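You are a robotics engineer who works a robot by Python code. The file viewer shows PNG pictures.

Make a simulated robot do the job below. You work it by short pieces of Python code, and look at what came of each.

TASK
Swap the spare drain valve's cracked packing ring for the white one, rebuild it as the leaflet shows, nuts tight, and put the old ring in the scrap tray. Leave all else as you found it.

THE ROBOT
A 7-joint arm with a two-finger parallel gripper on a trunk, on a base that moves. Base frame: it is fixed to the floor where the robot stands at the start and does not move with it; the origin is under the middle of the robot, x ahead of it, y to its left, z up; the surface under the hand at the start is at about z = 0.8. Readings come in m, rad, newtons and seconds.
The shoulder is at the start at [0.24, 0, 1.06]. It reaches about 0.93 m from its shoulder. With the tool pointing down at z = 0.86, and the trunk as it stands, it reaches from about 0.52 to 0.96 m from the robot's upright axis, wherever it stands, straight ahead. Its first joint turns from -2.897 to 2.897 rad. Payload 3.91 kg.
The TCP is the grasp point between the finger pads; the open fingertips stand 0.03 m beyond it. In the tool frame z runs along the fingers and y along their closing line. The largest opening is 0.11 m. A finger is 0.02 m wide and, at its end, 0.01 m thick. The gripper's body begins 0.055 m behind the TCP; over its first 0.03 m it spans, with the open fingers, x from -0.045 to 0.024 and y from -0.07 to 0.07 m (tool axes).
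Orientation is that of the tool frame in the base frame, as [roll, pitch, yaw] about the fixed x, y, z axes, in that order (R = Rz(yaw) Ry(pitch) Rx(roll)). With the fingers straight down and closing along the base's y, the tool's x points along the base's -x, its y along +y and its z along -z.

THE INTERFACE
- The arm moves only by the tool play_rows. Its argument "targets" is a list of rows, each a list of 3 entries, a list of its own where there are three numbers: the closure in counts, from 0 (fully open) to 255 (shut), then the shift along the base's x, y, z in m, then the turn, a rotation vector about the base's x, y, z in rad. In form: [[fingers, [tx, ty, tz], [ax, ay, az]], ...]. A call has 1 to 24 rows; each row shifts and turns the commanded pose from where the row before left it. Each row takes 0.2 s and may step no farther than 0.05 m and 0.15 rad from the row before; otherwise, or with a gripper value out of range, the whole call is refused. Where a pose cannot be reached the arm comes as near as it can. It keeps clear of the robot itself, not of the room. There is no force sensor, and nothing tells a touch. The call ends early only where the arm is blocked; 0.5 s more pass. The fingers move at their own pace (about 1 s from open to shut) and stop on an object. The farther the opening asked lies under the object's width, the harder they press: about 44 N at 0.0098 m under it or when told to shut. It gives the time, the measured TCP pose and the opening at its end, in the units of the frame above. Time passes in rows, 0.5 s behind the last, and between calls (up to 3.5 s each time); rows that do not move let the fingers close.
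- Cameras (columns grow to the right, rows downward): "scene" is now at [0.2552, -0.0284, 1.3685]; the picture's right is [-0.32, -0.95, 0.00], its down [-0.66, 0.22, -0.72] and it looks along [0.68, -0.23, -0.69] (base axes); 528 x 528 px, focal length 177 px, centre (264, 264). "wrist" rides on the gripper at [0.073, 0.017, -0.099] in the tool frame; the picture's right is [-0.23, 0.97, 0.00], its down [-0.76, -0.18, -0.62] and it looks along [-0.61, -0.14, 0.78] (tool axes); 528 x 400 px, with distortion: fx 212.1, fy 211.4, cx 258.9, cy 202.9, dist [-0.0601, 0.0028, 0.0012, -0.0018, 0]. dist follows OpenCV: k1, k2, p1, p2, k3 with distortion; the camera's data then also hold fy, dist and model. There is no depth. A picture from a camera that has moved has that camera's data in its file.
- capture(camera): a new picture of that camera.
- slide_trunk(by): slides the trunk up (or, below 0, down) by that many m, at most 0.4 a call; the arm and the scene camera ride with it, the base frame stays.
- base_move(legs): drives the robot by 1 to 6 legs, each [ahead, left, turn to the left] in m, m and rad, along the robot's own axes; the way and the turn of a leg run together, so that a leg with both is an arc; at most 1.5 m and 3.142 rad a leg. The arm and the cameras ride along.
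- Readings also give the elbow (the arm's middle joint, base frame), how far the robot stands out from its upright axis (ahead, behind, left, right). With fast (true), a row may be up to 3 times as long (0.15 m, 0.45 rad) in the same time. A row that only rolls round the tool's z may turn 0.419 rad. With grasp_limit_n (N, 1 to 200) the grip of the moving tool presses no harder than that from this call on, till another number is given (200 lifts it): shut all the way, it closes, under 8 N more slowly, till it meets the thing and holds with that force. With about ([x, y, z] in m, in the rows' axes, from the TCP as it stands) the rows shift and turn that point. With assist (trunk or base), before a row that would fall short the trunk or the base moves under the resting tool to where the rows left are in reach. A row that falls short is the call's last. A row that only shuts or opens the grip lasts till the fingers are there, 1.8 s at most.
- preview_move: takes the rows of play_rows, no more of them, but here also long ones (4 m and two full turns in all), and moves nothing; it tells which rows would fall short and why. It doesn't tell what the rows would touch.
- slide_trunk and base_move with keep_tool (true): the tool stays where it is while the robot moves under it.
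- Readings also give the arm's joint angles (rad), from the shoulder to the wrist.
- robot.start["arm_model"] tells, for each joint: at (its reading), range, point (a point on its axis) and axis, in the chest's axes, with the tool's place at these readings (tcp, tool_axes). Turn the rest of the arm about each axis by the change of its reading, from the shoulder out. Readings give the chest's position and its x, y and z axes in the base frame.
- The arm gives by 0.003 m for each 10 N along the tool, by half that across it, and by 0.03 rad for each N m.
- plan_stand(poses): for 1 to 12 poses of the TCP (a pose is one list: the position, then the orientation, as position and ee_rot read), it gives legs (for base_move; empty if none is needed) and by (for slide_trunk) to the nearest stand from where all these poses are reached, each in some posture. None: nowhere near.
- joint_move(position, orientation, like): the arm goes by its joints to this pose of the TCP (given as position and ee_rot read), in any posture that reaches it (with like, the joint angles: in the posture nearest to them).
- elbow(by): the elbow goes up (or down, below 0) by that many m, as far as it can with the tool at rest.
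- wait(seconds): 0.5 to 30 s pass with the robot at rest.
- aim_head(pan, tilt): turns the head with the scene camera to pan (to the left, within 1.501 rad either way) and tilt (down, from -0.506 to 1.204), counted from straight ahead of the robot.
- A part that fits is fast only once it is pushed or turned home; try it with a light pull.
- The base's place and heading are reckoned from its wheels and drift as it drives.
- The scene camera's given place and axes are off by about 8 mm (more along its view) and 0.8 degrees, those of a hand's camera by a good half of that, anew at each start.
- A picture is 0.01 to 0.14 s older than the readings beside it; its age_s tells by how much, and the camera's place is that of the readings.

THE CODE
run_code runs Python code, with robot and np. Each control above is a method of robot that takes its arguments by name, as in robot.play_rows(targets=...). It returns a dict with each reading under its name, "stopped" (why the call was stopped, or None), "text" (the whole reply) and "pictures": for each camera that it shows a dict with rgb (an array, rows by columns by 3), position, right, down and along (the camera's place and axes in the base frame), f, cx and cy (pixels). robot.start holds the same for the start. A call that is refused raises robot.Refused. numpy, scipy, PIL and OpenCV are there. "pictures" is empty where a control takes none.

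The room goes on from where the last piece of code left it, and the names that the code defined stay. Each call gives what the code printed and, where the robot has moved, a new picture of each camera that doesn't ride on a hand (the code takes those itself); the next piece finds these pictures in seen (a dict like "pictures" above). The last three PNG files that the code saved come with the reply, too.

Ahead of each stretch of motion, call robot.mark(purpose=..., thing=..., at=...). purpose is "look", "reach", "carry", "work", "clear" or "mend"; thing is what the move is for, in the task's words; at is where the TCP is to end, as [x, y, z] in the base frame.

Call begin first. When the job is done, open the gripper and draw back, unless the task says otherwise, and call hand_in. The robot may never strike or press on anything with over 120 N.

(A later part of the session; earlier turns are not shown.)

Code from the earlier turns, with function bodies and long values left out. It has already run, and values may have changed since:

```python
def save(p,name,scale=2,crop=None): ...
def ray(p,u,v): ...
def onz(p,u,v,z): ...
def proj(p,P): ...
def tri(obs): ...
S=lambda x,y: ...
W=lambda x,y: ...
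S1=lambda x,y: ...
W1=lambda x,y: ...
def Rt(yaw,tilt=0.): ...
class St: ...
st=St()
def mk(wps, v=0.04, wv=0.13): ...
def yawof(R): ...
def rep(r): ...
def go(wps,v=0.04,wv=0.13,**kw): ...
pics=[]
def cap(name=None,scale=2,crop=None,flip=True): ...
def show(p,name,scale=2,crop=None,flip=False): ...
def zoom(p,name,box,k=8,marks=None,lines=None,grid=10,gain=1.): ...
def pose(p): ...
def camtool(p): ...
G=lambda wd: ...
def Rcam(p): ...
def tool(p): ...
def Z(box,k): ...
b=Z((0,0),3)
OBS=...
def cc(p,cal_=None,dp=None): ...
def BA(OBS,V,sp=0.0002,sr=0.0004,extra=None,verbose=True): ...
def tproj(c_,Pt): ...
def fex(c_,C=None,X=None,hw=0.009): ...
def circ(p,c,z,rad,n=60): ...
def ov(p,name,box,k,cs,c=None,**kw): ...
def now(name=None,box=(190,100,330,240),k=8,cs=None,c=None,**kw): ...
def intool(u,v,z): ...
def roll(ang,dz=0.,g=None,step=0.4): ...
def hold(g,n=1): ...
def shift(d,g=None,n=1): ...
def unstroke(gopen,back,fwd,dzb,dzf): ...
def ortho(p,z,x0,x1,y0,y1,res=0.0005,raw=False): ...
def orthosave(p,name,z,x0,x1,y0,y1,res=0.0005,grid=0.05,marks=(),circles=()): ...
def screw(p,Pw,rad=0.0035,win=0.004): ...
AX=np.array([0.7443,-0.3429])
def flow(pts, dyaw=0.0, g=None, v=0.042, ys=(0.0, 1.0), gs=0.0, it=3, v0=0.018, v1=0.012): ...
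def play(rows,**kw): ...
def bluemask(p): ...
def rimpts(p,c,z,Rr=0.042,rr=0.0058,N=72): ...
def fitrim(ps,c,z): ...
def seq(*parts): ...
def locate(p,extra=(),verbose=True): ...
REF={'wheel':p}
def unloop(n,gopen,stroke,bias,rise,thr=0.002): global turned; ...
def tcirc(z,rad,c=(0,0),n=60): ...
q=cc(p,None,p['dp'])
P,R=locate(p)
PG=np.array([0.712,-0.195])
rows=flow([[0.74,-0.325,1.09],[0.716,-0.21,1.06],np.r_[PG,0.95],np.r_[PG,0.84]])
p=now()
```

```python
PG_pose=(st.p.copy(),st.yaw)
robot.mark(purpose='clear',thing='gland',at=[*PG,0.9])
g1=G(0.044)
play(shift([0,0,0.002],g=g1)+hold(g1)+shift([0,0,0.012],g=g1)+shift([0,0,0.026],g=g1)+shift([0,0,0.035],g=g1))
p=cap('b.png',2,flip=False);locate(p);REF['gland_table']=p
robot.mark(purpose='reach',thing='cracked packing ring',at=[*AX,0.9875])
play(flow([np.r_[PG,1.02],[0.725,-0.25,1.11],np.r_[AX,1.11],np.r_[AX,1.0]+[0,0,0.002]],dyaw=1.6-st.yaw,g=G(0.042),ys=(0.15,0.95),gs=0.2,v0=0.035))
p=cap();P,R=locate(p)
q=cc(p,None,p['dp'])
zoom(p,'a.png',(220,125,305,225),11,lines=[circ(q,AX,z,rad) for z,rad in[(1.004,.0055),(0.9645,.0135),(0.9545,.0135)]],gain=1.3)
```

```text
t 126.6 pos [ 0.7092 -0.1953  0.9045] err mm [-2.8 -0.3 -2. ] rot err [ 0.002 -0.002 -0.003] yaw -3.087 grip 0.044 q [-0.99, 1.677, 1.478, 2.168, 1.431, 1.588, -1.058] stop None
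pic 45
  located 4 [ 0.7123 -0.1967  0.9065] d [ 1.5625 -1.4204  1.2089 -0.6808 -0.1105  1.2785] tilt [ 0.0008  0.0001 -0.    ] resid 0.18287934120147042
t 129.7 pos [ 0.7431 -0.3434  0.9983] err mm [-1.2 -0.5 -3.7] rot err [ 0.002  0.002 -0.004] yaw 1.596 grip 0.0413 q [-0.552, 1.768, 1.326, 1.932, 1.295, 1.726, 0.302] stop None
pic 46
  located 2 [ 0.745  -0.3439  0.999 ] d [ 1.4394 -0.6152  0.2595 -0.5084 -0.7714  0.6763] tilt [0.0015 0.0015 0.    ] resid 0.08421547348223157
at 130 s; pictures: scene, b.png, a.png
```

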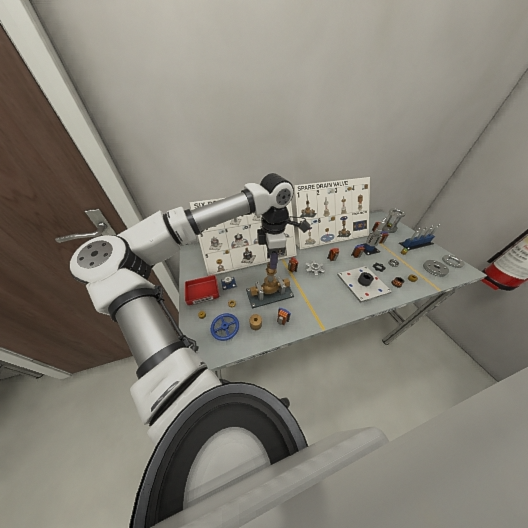

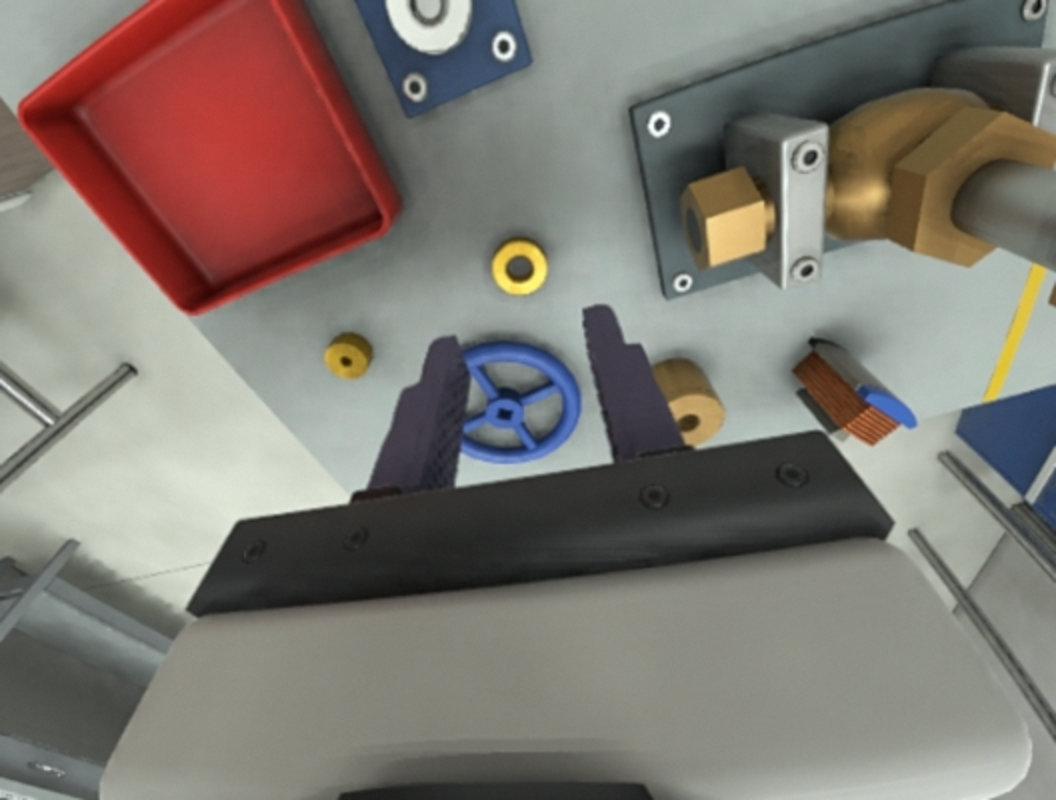

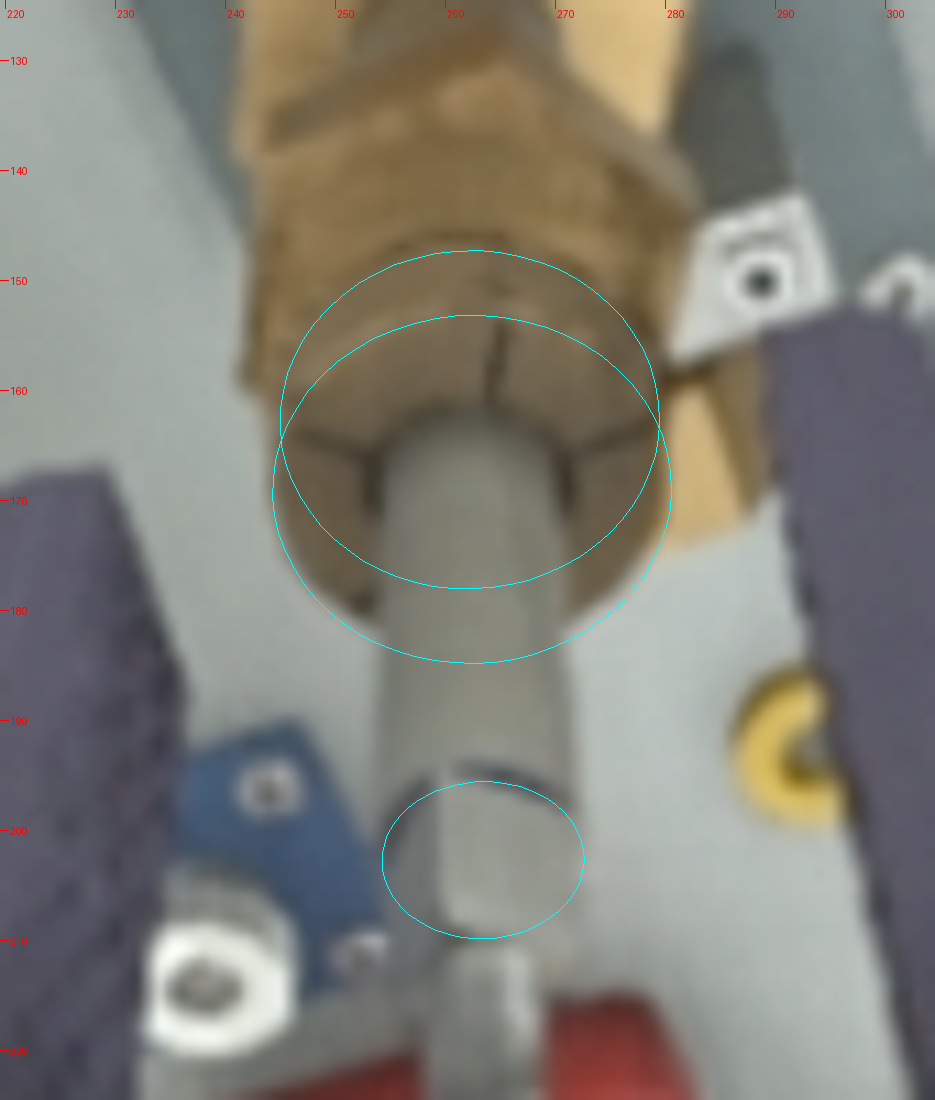

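```python
play(shift(np.r_[AX,0.9866]-P+[0,-0.0004,0],n=2)+hold(255),grasp_limit_n=20)
p=cap();P,R=locate(p);REF['ring']=p;print(st.p)
zoom(p,'a.png',(220,125,305,225),9,gain=1.5)
assert 0.02<st.r['grip_width']<0.029
robot.mark(purpose='carry',thing='cracked packing ring',at=[0.79,-0.08,0.838])
play(flow([st.p+[0,0,0.089]],v=0.022,v0=0.008))
p=cap();P,R=locate(p)
zoom(p,'b.png',(220,105,305,205),9,gain=1.5)
```

```text
t 131.7 pos [ 0.7432 -0.343   0.9873] err mm [-0.4 -0.7 -2.3] rot err [ 0.002  0.002 -0.002] yaw 1.598 grip 0.0268 q [-0.557, 1.754, 1.347, 1.95, 1.314, 1.709, 0.295] stop None
pic 47
  located 3 [ 0.7442 -0.3435  0.9878] d [ 0.8778 -1.3935 -0.3987 -0.3256 -0.3933 -0.3379] tilt [0.003  0.0022 0.    ] resid 0.12608983754179803
[ 0.7436 -0.3423  0.9896]
t 133.3 pos [ 0.7416 -0.3423  1.0787] err mm [-2.  -0.   0.1] rot err [ 0.002  0.002 -0.002] yaw 1.598 grip 0.0268 q [-0.532, 1.873, 1.211, 1.827, 1.175, 1.826, 0.325] stop None
pic 48
  located 3 [ 0.7436 -0.3438  1.0782] d [ 0.9117 -0.351  -0.7232 -0.8466 -1.0496 -0.5959] tilt [0.0026 0.0017 0.    ] resid 0.14037443806719807
at 133 s; pictures: scene, a.png, b.png
```

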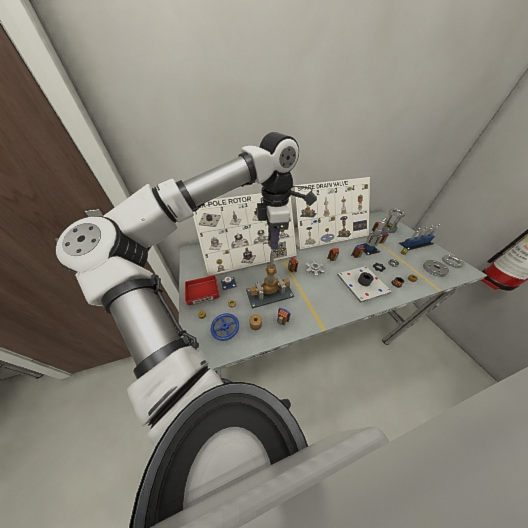

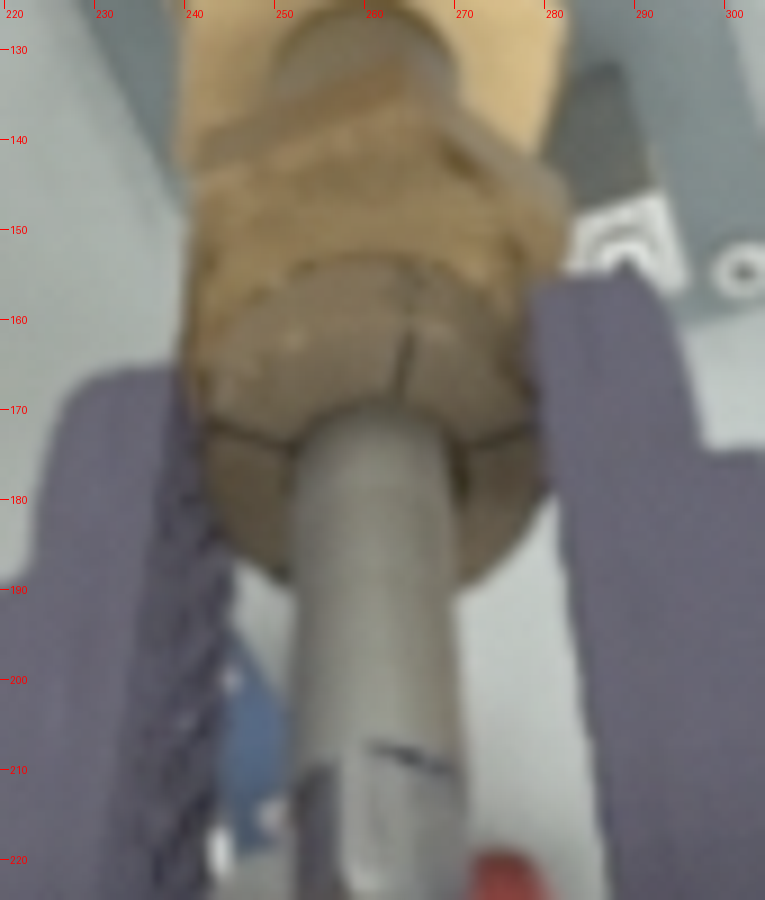

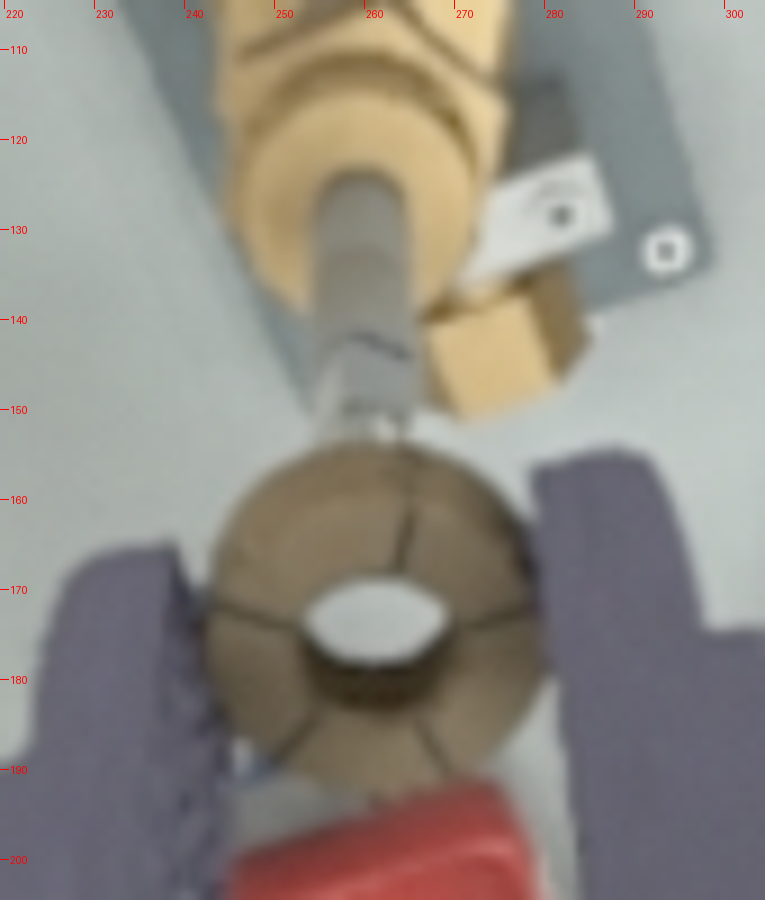

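```python
c45=cc(pics[45],None,pics[45]['dp']);c2=cc(pics[2]);c14=cc(pics[14]);c7=cc(pics[7]);c46=cc(pics[46],None,pics[46]['dp']);c3=cc(pics[3])
h=lambda x,y:(x/2-.25,y/2-.25)
print('FL',tri([(c45,*h(190,313)),(c2,*b(1355,207)),(c14,*h(308,238))]))
print('FR',tri([(c45,*h(393,228)),(c2,*b(1142,256)),(c14,*h(752,128))]))
print('BL',tri([(c45,*h(20,110)),(c2,*b(1328,377))]))
print('ring',tri([(c45,*h(428,8)),(c2,*OBS['ring'][2]),(c3,*OBS['ring'][3]),(c7,*OBS['ring'][7]),(c46,238.2,214.3)]))
orthosave(pics[2],'a.png',0.825,0.70,0.92,-0.24,0.02,0.00025,grid=0.02)
zoom(pics[46],'b.png',(222,185,262,228),20)
```

```text
FL (array([ 0.7292, -0.0358,  0.8285]), [0.0017, 0.0007, 0.0021])
FR (array([ 0.7473, -0.1481,  0.824 ]), [0.0014, 0.0008, 0.001])
BL (array([ 0.8239, -0.0219,  0.8317]), [0.0019, 0.0019])
ring (array([ 0.8174, -0.1828,  0.8236]), [0.0014, 0.0003, 0.0009, 0.0003, 0.0008])
at 133 s; pictures: a.png, b.png
```

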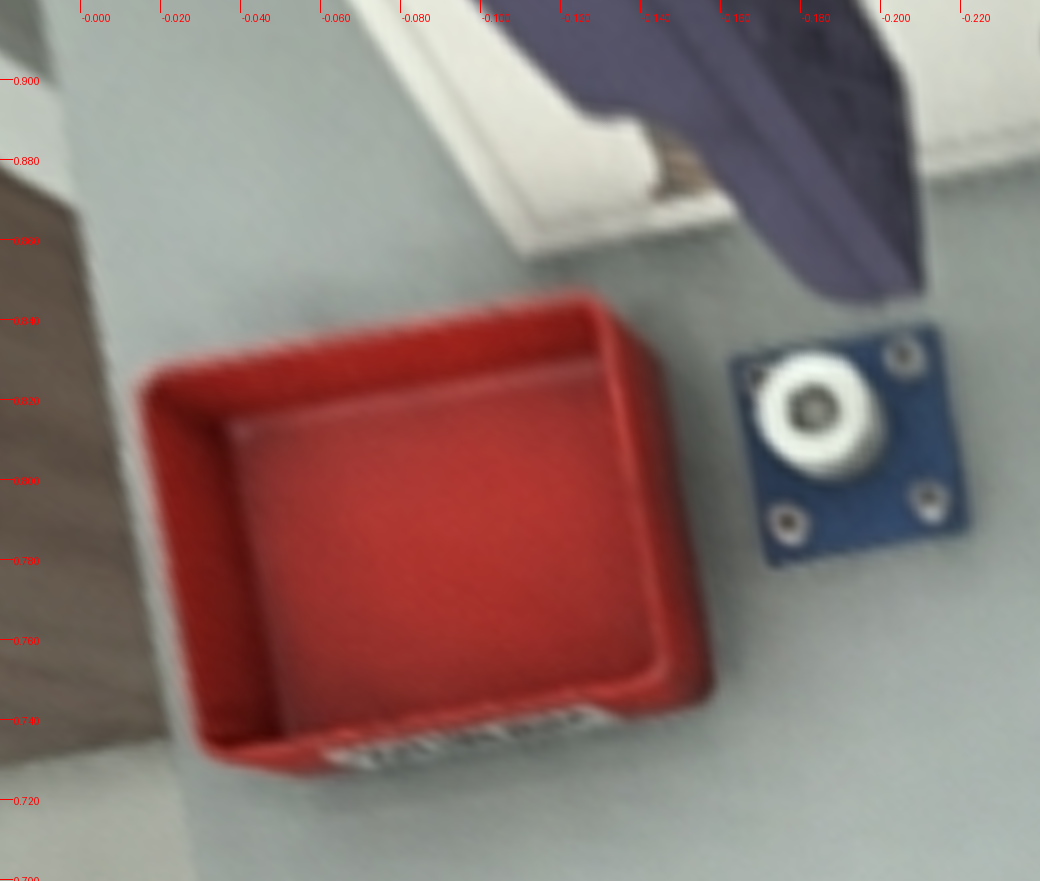

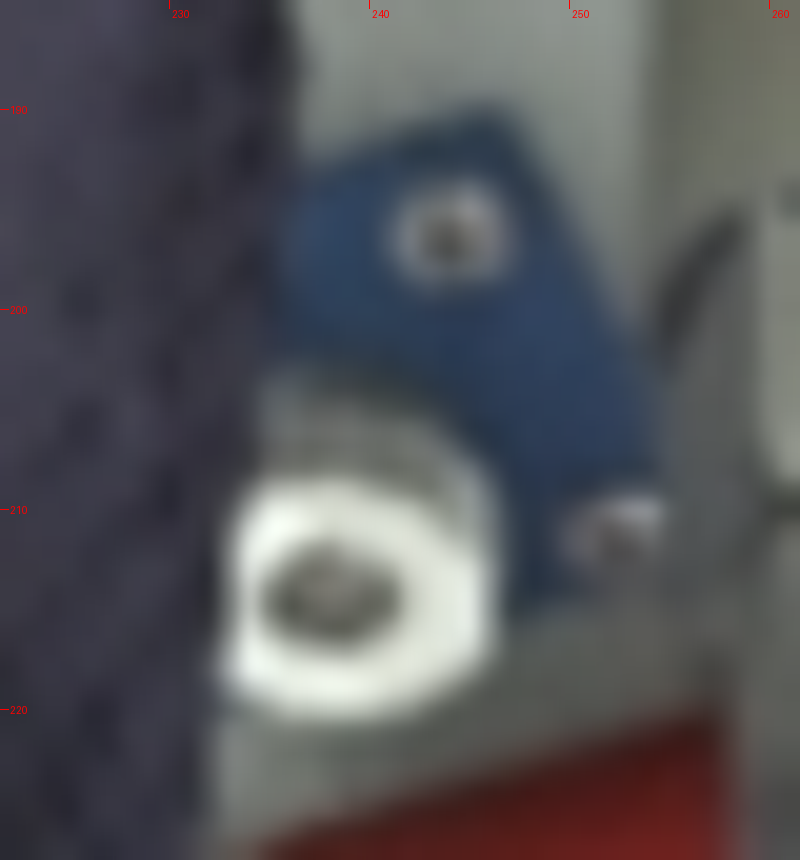

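```python
PT=np.array([0.785,-0.085])
rows=flow([[0.747,-0.32,1.092],[0.778,-0.11,1.05],np.r_[PT,0.95],np.r_[PT,0.846]],dyaw=0.17-st.yaw,ys=(0,0.8))
print(robot.preview_move(targets=rows)['text'])
r=play(rows);print(r['elbow'])
p=cap('a.png',2,flip=False)
play(shift([0,0,-0.0095],n=3))
p=now()
```

```text
every row is in reach
t 136.5 pos [ 0.7839 -0.0849  0.8429] err mm [-1.1  0.1 -3.1] rot err [ 0.002  0.002 -0.005] yaw 0.165 grip 0.0268 q [-1.033, 1.574, 1.604, 1.843, 1.578, 1.541, 2.347] stop None
[0.4738, 0.0983, 1.0574]
pic 49
t 137.4 pos [ 0.7835 -0.0859  0.8361] err mm [-1.5 -0.9 -0.4] rot err [ 0.002  0.001 -0.003] yaw 0.167 grip 0.0268 q [-1.035, 1.566, 1.616, 1.845, 1.588, 1.532, 2.346] stop None
pic 50
  true [ 0.784  -0.0838  0.8371] minus cmd mm [-0.97  1.19  0.63] rot [ 0.0025  0.0008 -0.0033] yaw 0.1667
at 137 s; pictures: scene, a.png
```

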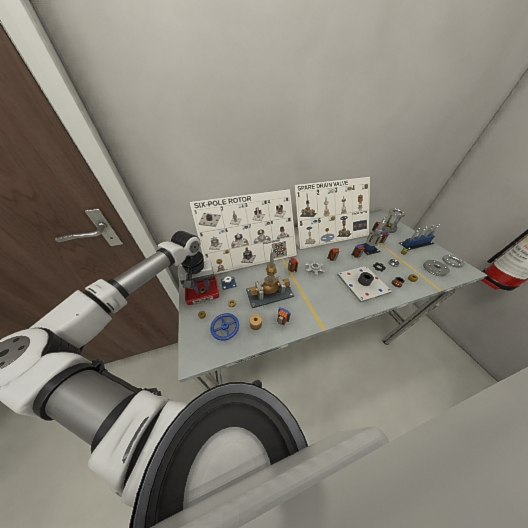

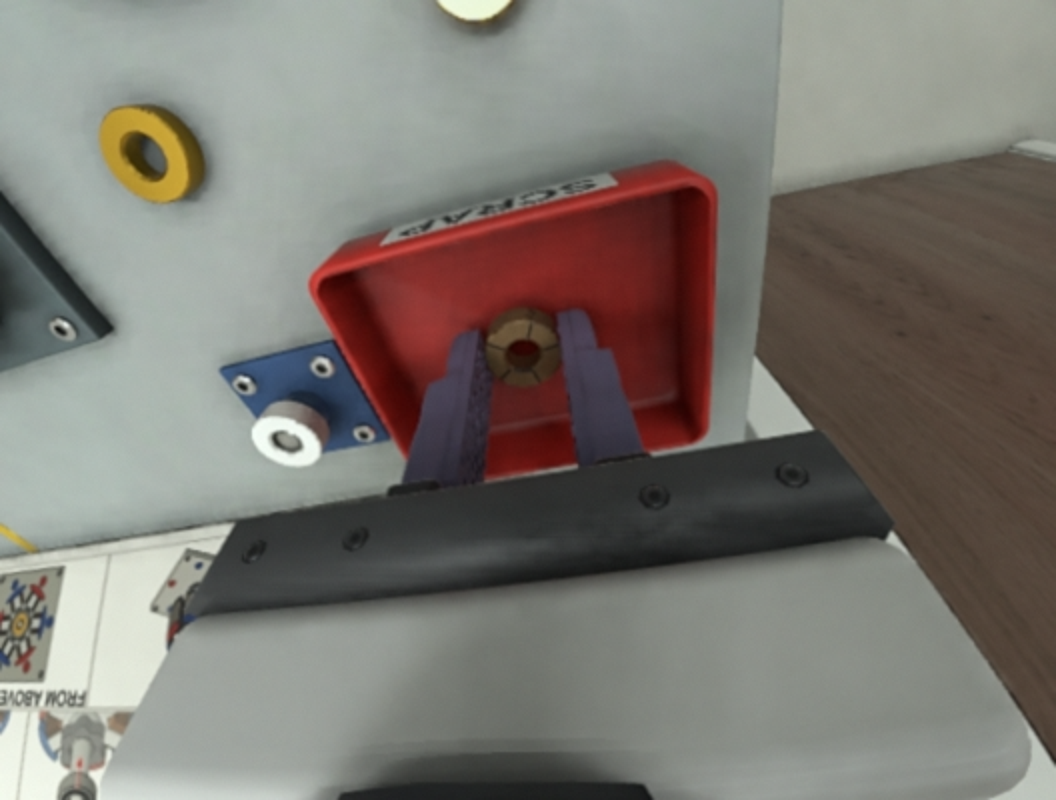

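```python
robot.mark(purpose='clear',thing='cracked packing ring',at=[*PT,0.86])
g1=G(0.044)
play(shift([0,0,0.002],g=g1)+hold(g1)+shift([0,0,0.012],g=g1))
PR=np.array([0.8174,-0.1828])
robot.mark(purpose='reach',thing='white packing ring',at=[*PR,0.846])
play(flow([np.r_[PT,0.905],np.r_[PR,0.905],np.r_[PR,0.868]],v0=0.02))
p=cap();P,R=locate(p)
q=cc(p,None,p['dp']);c50=cc(pics[50])
zoom(pics[50],'b.png',(105,165,190,245),11,lines=[circ(c50,PR,z,rad) for z,rad in[(0.8235,.0135),(0.8135,.0135)]])
zoom(p,'a.png',(215,110,310,210),11,lines=[circ(q,PR,z,rad) for z,rad in[(0.8235,.0135),(0.8135,.0135)]])
```

```text
t 138.3 pos [ 0.7843 -0.0857  0.8492] err mm [-0.7 -0.7 -1.3] rot err [ 0.002  0.002 -0.003] yaw 0.167 grip 0.0438 q [-1.035, 1.583, 1.597, 1.847, 1.567, 1.546, 2.346] stop None
t 140.1 pos [ 0.8179 -0.182   0.8649] err mm [ 0.5  0.8 -3.1] rot err [ 0.002  0.002 -0.003] yaw 0.167 grip 0.0438 q [-0.805, 1.618, 1.583, 1.794, 1.529, 1.553, 2.166] stop None
pic 51
  located 2 [ 0.8165 -0.1833  0.8661] d [ 0.5701 -0.6616  1.3622 -0.9159  0.7772  3.0916] tilt [ 0.0029  0.0012 -0.    ] resid 0.39507976265662137
at 140 s; pictures: scene, b.png, a.png
```

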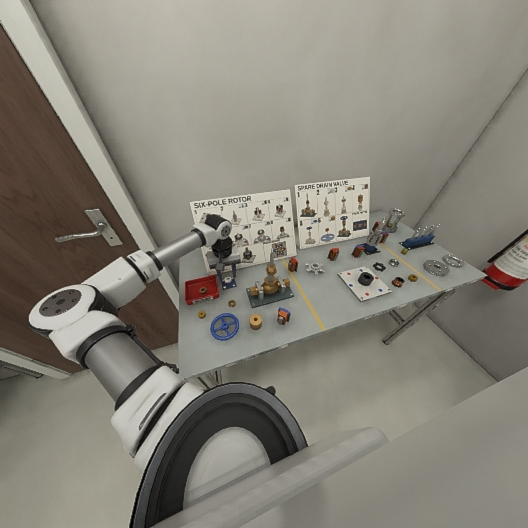

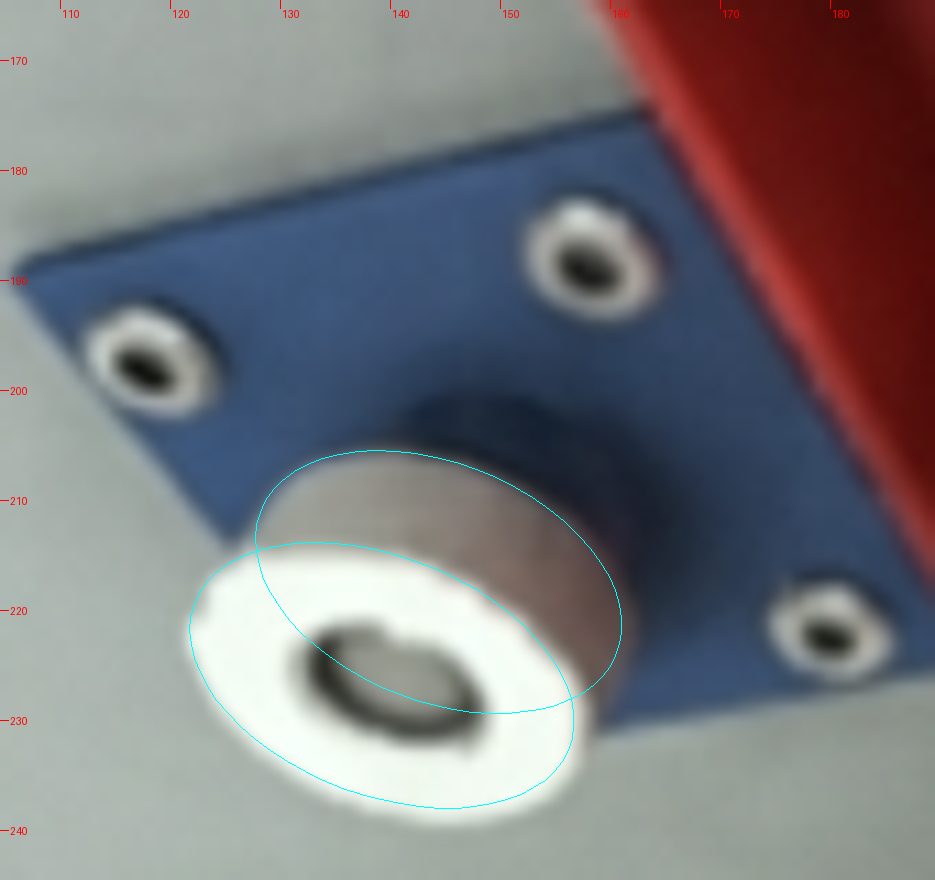

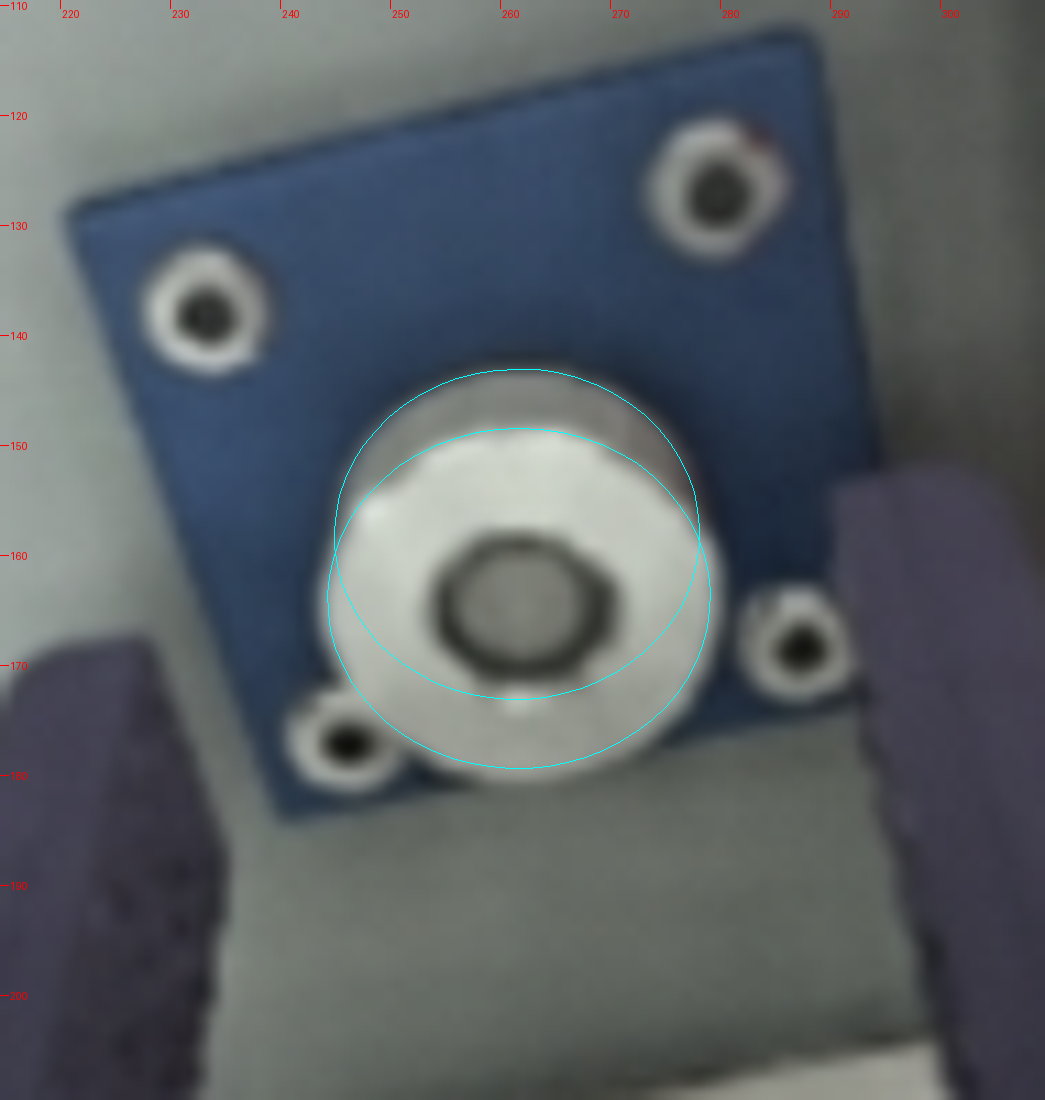

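```python
Pr=onz(q,261.9,164.6,0.824);print(Pr)
play(shift(np.r_[Pr[:2],0.8455]-P,n=2,g=G(0.04)))
p=cap()
zoom(p,'a.png',(215,125,310,215),9,lines=[tcirc(0.0215,.014),tcirc(0.0325,.014)])
print(tool(p)[0])
```

```text
[ 0.8171 -0.1827  0.824 ]
t 141.1 pos [ 0.8175 -0.1831  0.8444] err mm [-0.4 -0.9 -3. ] rot err [ 0.002  0.002 -0.003] yaw 0.167 grip 0.0397 q [-0.801, 1.593, 1.614, 1.791, 1.559, 1.527, 2.168] stop None
pic 52
[ 0.8184 -0.183   0.8455]
at 141 s; pictures: scene, a.png
```

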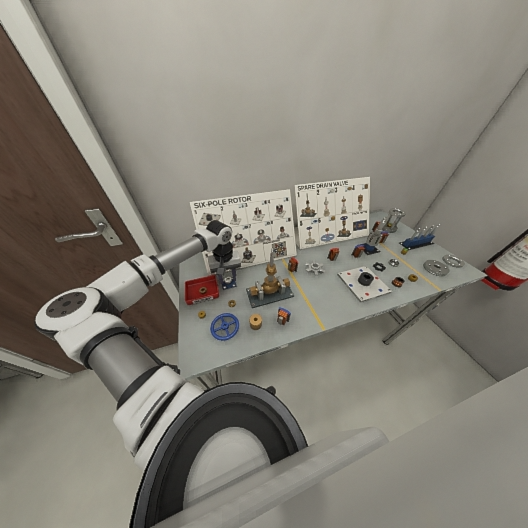

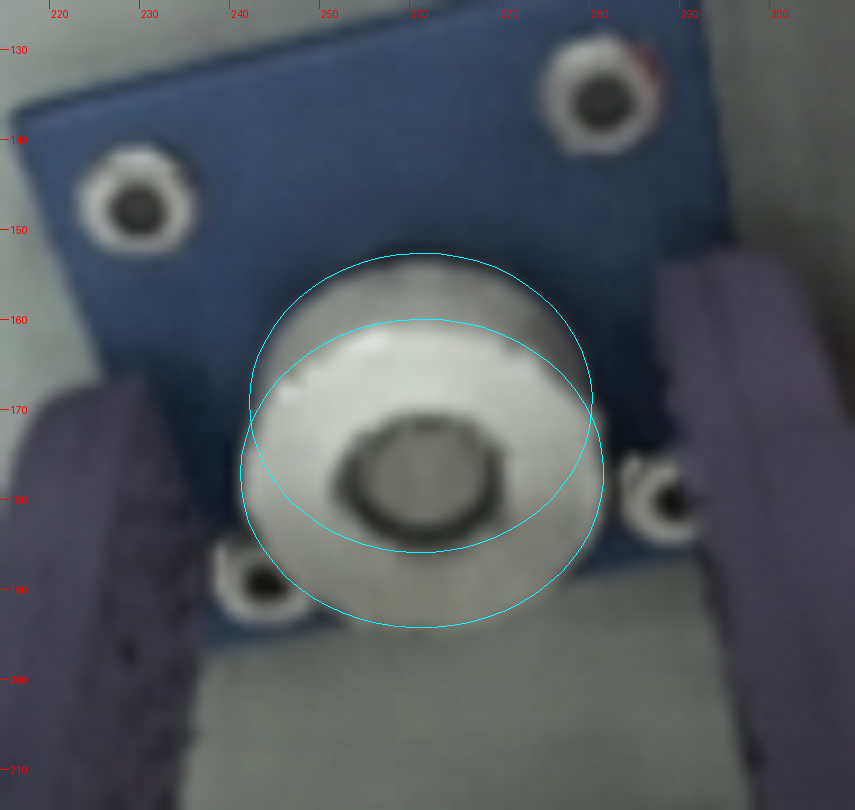

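```python
play(hold(255),grasp_limit_n=25)
assert 0.024<st.r['grip_width']<0.03
robot.mark(purpose='carry',thing='white packing ring',at=[*AX,0.9865])
hover=np.array([0.7436,-0.3418,1.071])
play(seq(shift([0,0,0.016],n=2),lambda:flow([np.r_[st.p[:2],0.97],[0.79,-0.23,1.11],np.r_[hover[:2],1.115],hover],dyaw=1.6-st.yaw,ys=(0.1,0.9),v0=0.025,v1=0.008)))
p=cap();P,R=locate(p)
q=cc(p,None,p['dp'])
zoom(p,'a.png',(220,110,305,205),11,lines=[tcirc(0.0215,.014),tcirc(0.0215,.0062),circ(q,AX,1.030,.003),circ(q,AX,1.004,.0055)])
```

```text
t 142.3 pos [ 0.8176 -0.183   0.8444] err mm [-0.3 -0.8 -3. ] rot err [ 0.002  0.002 -0.003] yaw 0.167 grip 0.0263 q [-0.801, 1.593, 1.614, 1.791, 1.559, 1.527, 2.168] stop None
t 145.6 pos [ 0.7419 -0.341   1.0682] err mm [-1.7  0.8 -2.8] rot err [ 0.001  0.001 -0.009] yaw 1.591 grip 0.0263 q [-0.583, 1.998, 1.312, 1.841, 1.089, 1.684, 0.389] stop None
pic 53
  located 3 [ 0.7437 -0.3427  1.0689] d [ 0.675  -0.8541  0.1159 -0.8274 -0.8272  0.6029] tilt [ 0.0011 -0.0012 -0.    ] resid 0.08784197908667579
at 146 s; pictures: scene, a.png
```

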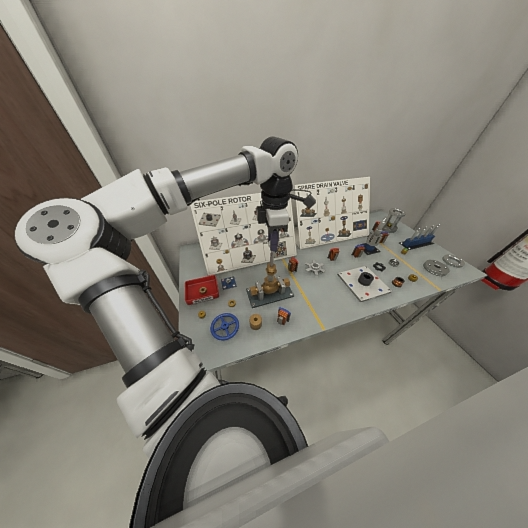

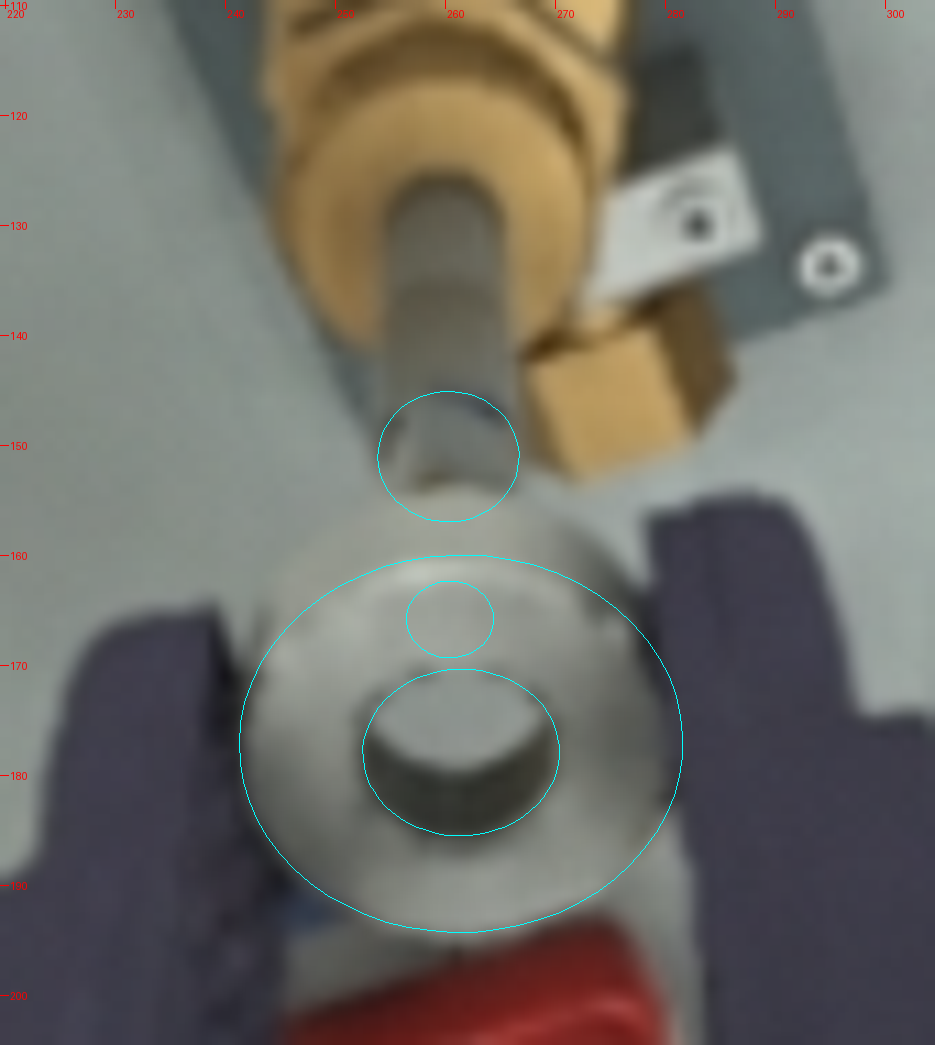

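```python
play(shift(np.r_[AX,1.052]-P+[0,-0.0003,0],n=2))
p=cap();P,R=locate(p)
q=cc(p,None,p['dp'])
zoom(p,'a.png',(220,110,305,205),11,lines=[tcirc(0.0215,.0062),circ(q,AX,1.030,.003),circ(q,AX,1.004,.0055)],gain=1.3)
```

```text
t 146.4 pos [ 0.7437 -0.3422  1.052 ] err mm [-0.5  0.1 -2.1] rot err [ 0.003  0.001 -0.009] yaw 1.591 grip 0.0263 q [-0.583, 1.977, 1.339, 1.866, 1.114, 1.658, 0.38] stop None
pic 54
  located 3 [ 0.7448 -0.3431  1.0514] d [ 1.5428 -0.1934  0.6813 -0.2475 -0.6472 -0.3065] tilt [-0.0006 -0.0007  0.    ] resid 0.15696002058106728
at 146 s; pictures: scene, a.png
```

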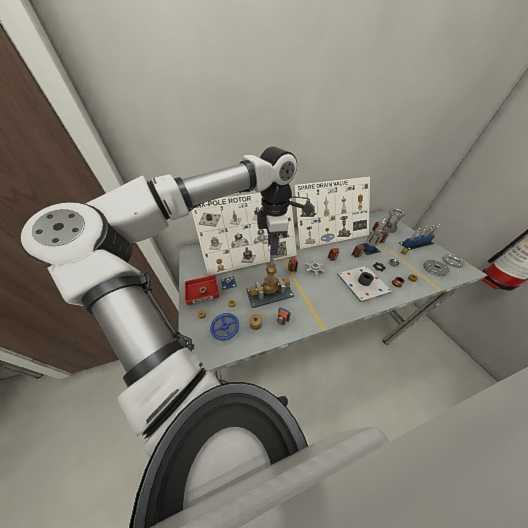

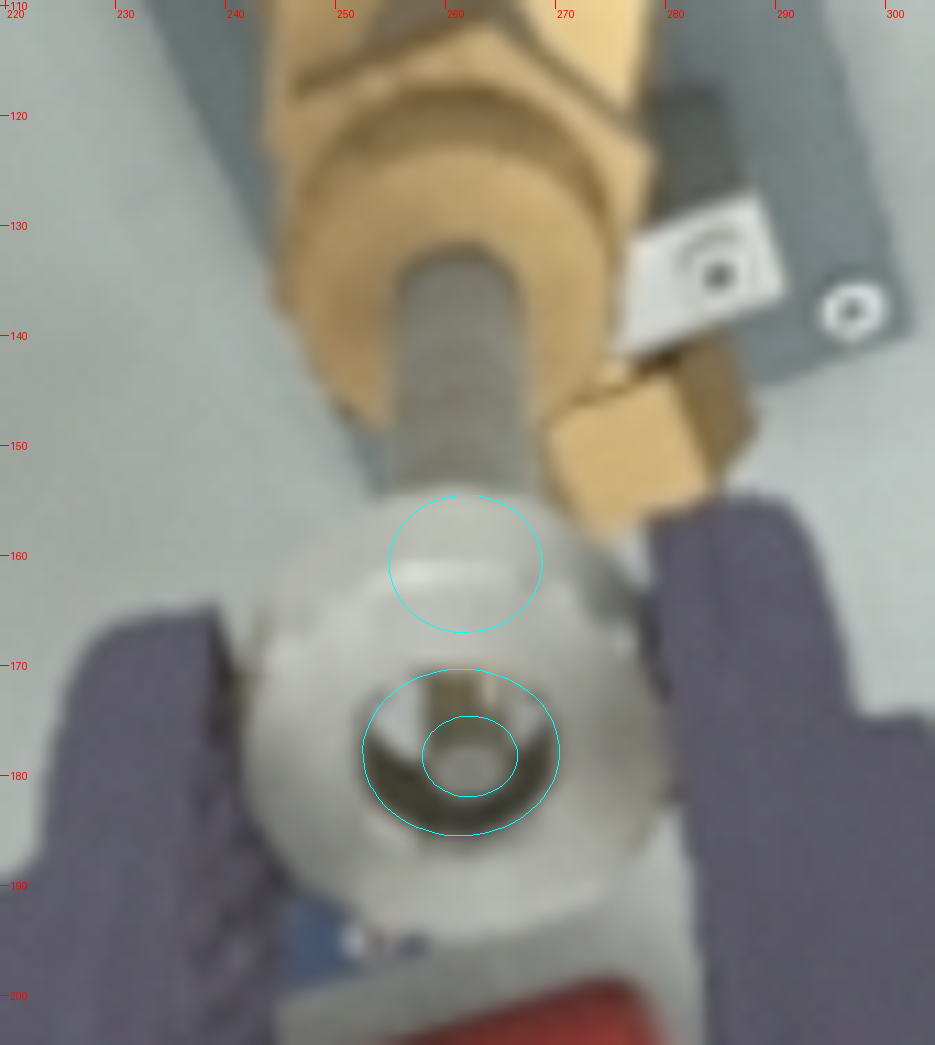

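```python
play(shift([-0.0004,0,-0.022],n=4))
assert st.r['position'][2]-st.p[2]<0.0005
play(flow([[st.p[0],st.p[1],0.9905]],v=0.018,v0=0.014,v1=0.005)+shift([0,0,-0.005],n=2))
p=cap();P,R=locate(p)
zoom(p,'a.png',(220,125,305,225),9,gain=1.3)
```

```text
t 147.6 pos [ 0.7433 -0.3416  1.0289] err mm [-0.5  0.7 -3.2] rot err [ 0.003  0.001 -0.009] yaw 1.591 grip 0.0263 q [-0.586, 1.955, 1.37, 1.897, 1.145, 1.628, 0.37] stop None
t 149.1 pos [ 0.7437 -0.3417  0.9856] err mm [-0.1  0.6  0.1] rot err [ 0.003  0.001 -0.009] yaw 1.591 grip 0.0263 q [-0.585, 1.904, 1.445, 1.95, 1.216, 1.562, 0.347] stop None
pic 55
  located 3 [ 0.7446 -0.3428  0.9858] d [ 1.1308 -0.3975 -0.6638 -0.3809 -0.4863 -0.6724] tilt [ 0.003  -0.0009 -0.    ] resid 0.08829227211134594
at 149 s; pictures: scene, a.png
```

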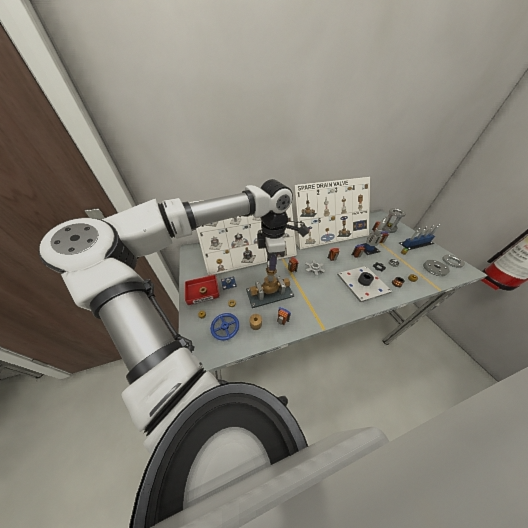

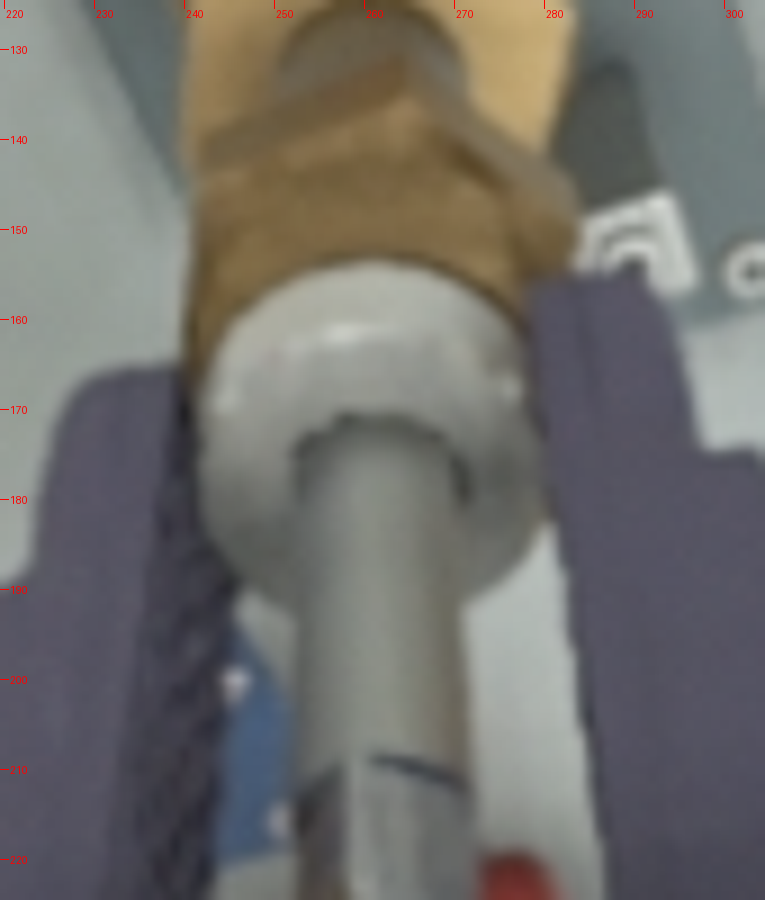

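```python
Pg=onz(c45,*h(520,267.5),0.8075);print(Pg)
robot.mark(purpose='clear',thing='white packing ring',at=[*AX,1.075])
g1=G(0.044)
play(shift([0,0,0.002],g=g1)+hold(g1)+shift([0,0,0.012],g=g1)+shift([0,0,0.026],g=g1))
p=cap();P,R=locate(p);q=cc(p,None,p['dp'])
zoom(p,'b.png',(220,110,305,210),9,lines=[circ(q,AX,z,rad) for z,rad in[(0.9645,.014),(0.9537,.014)]])
robot.mark(purpose='reach',thing='gland',at=[*Pg[:2],0.8315])
play(flow([np.r_[AX,1.115],[0.722,-0.24,1.11],np.r_[Pg[:2],1.0],np.r_[Pg[:2],0.853]],dyaw=3.2-st.yaw,ys=(0,0.75),v0=0.035))
p=cap();P,R=locate(p);q=cc(p,None,p['dp'])
zoom(p,'a.png',(215,110,310,210),10,lines=[circ(q,Pg,z,rad) for z,rad in[(0.8075,.0135),(0.8075,.0064),(0.7985,.0135)]])
```

```text
[ 0.7154 -0.1962  0.8075]
t 150.4 pos [ 0.7438 -0.3411  1.0241] err mm [-0.   1.2 -1.4] rot err [ 0.003  0.001 -0.009] yaw 1.591 grip 0.0443 q [-0.585, 1.948, 1.379, 1.906, 1.154, 1.618, 0.365] stop None
pic 56
  located 3 [ 0.7444 -0.3432  1.0245] d [ 1.1742 -0.7373  0.1919 -0.6773 -0.5523  0.6786] tilt [ 0.0014 -0.0003 -0.    ] resid 0.08499954537956
t 153.8 pos [ 0.7134 -0.1952  0.8513] err mm [-2.   1.  -1.7] rot err [-0.002  0.002 -0.008] yaw -3.092 grip 0.0443 q [-0.967, 1.798, 1.703, 2.164, 1.449, 1.335, -1.037] stop None
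pic 57
  located 3 [ 0.716  -0.1964  0.8514] d [ 0.9051 -0.8173 -0.0125 -0.4087 -0.1302  1.4609] tilt [-0.0025  0.0038  0.    ] resid 0.22087868891770768
at 154 s; pictures: scene, b.png, a.png
```

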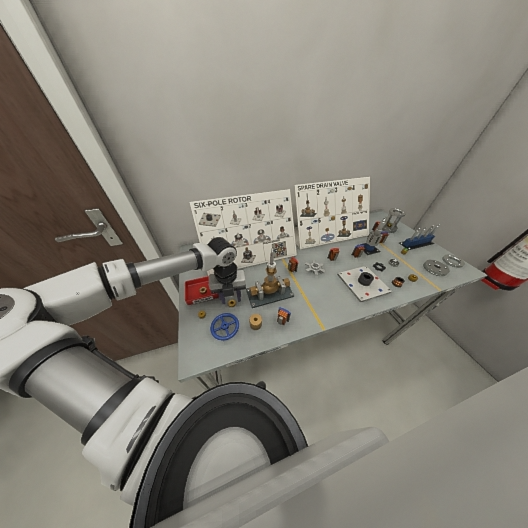

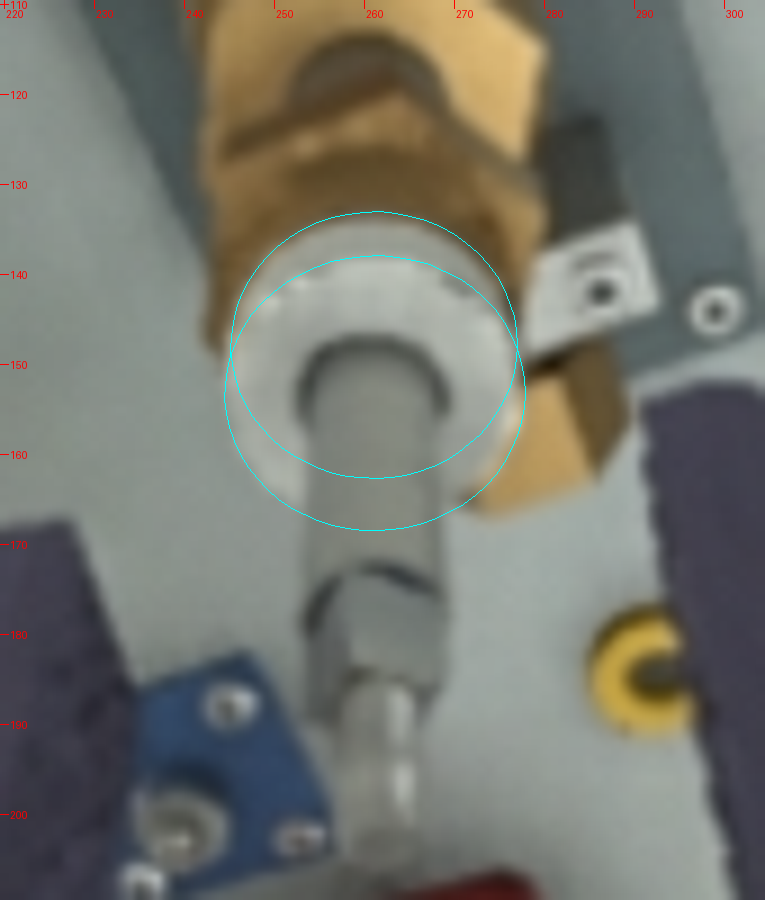

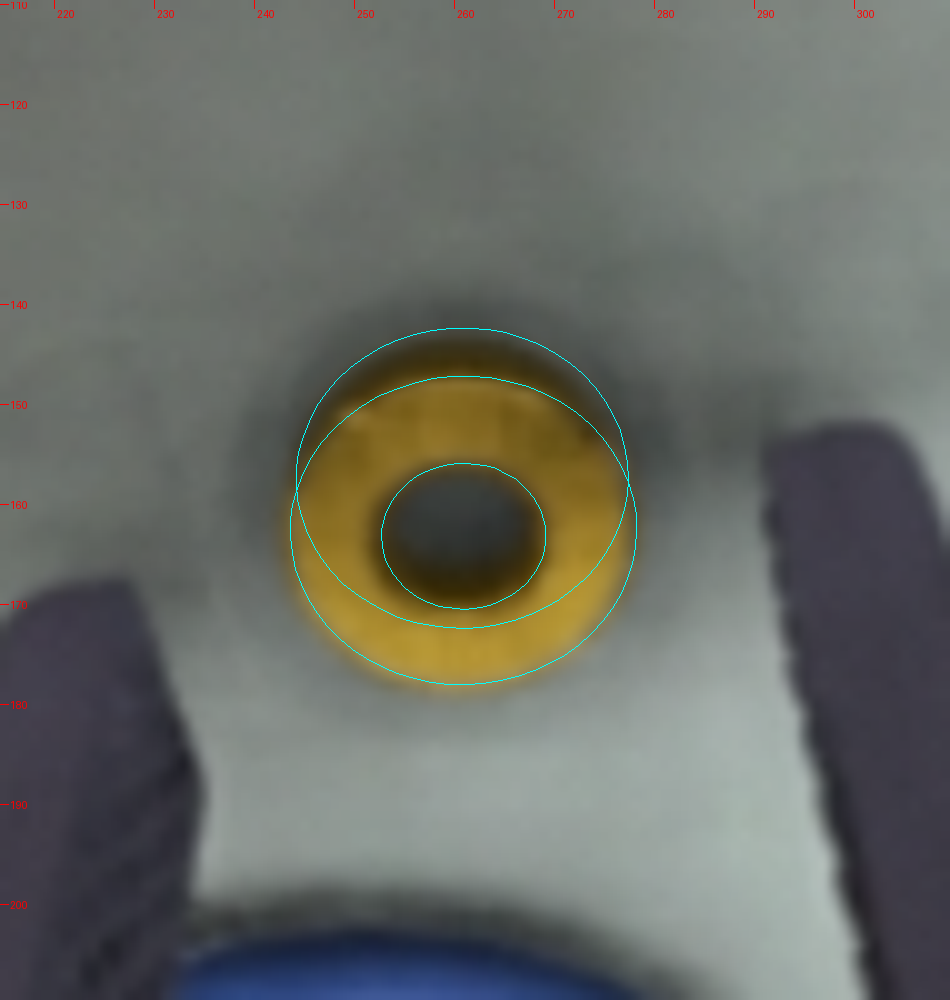

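```python
Pg2=onz(q,260.4,163.4,0.8075)
play(shift(np.r_[Pg2[:2],0.8316]-P,n=2,g=G(0.04))+hold(255),grasp_limit_n=30)
p=cap();zoom(p,'b.png',(220,125,305,205),9,lines=[tcirc(0.024,.0135),tcirc(0.024,.0065)],gain=1.5)
assert 0.024<st.r['grip_width']<0.03
robot.mark(purpose='carry',thing='gland',at=[*AX,0.9975])
hover=np.array([0.7432,-0.3428,1.071])
play(flow([np.r_[st.p[:2],1.0],[0.725,-0.24,1.115],np.r_[hover[:2],1.115],hover],v0=0.012,v1=0.008))
p=cap();P,R=locate(p)
q=cc(p,None,p['dp'])
zoom(p,'a.png',(220,110,305,205),11,lines=[tcirc(0.024,.0135),tcirc(0.024,.0065),circ(q,AX,1.030,.003),circ(q,AX,1.004,.0055)],gain=1.3)
```

```text
t 156.3 pos [ 0.7133 -0.1964  0.8293] err mm [-1.6 -0.7 -3.9] rot err [-0.002  0.004 -0.008] yaw -3.092 grip 0.0263 q [-0.955, 1.773, 1.751, 2.162, 1.496, 1.309, -1.049] stop None
pic 58
t 159.4 pos [ 0.743  -0.3435  1.0702] err mm [-0.2 -0.7 -0.8] rot err [-0.003 -0.002 -0.004] yaw -3.088 grip 0.0263 q [-0.569, 1.958, 1.283, 1.84, 1.117, 1.721, -1.232] stop None
pic 59
  located 7 [ 0.7451 -0.3435  1.0706] d [ 1.2757 -0.7073 -0.919   0.2141 -0.9237  0.5873] tilt [-0.0032 -0.0016 -0.    ] resid 0.23078621530345345
at 159 s; pictures: scene, b.png, a.png
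```

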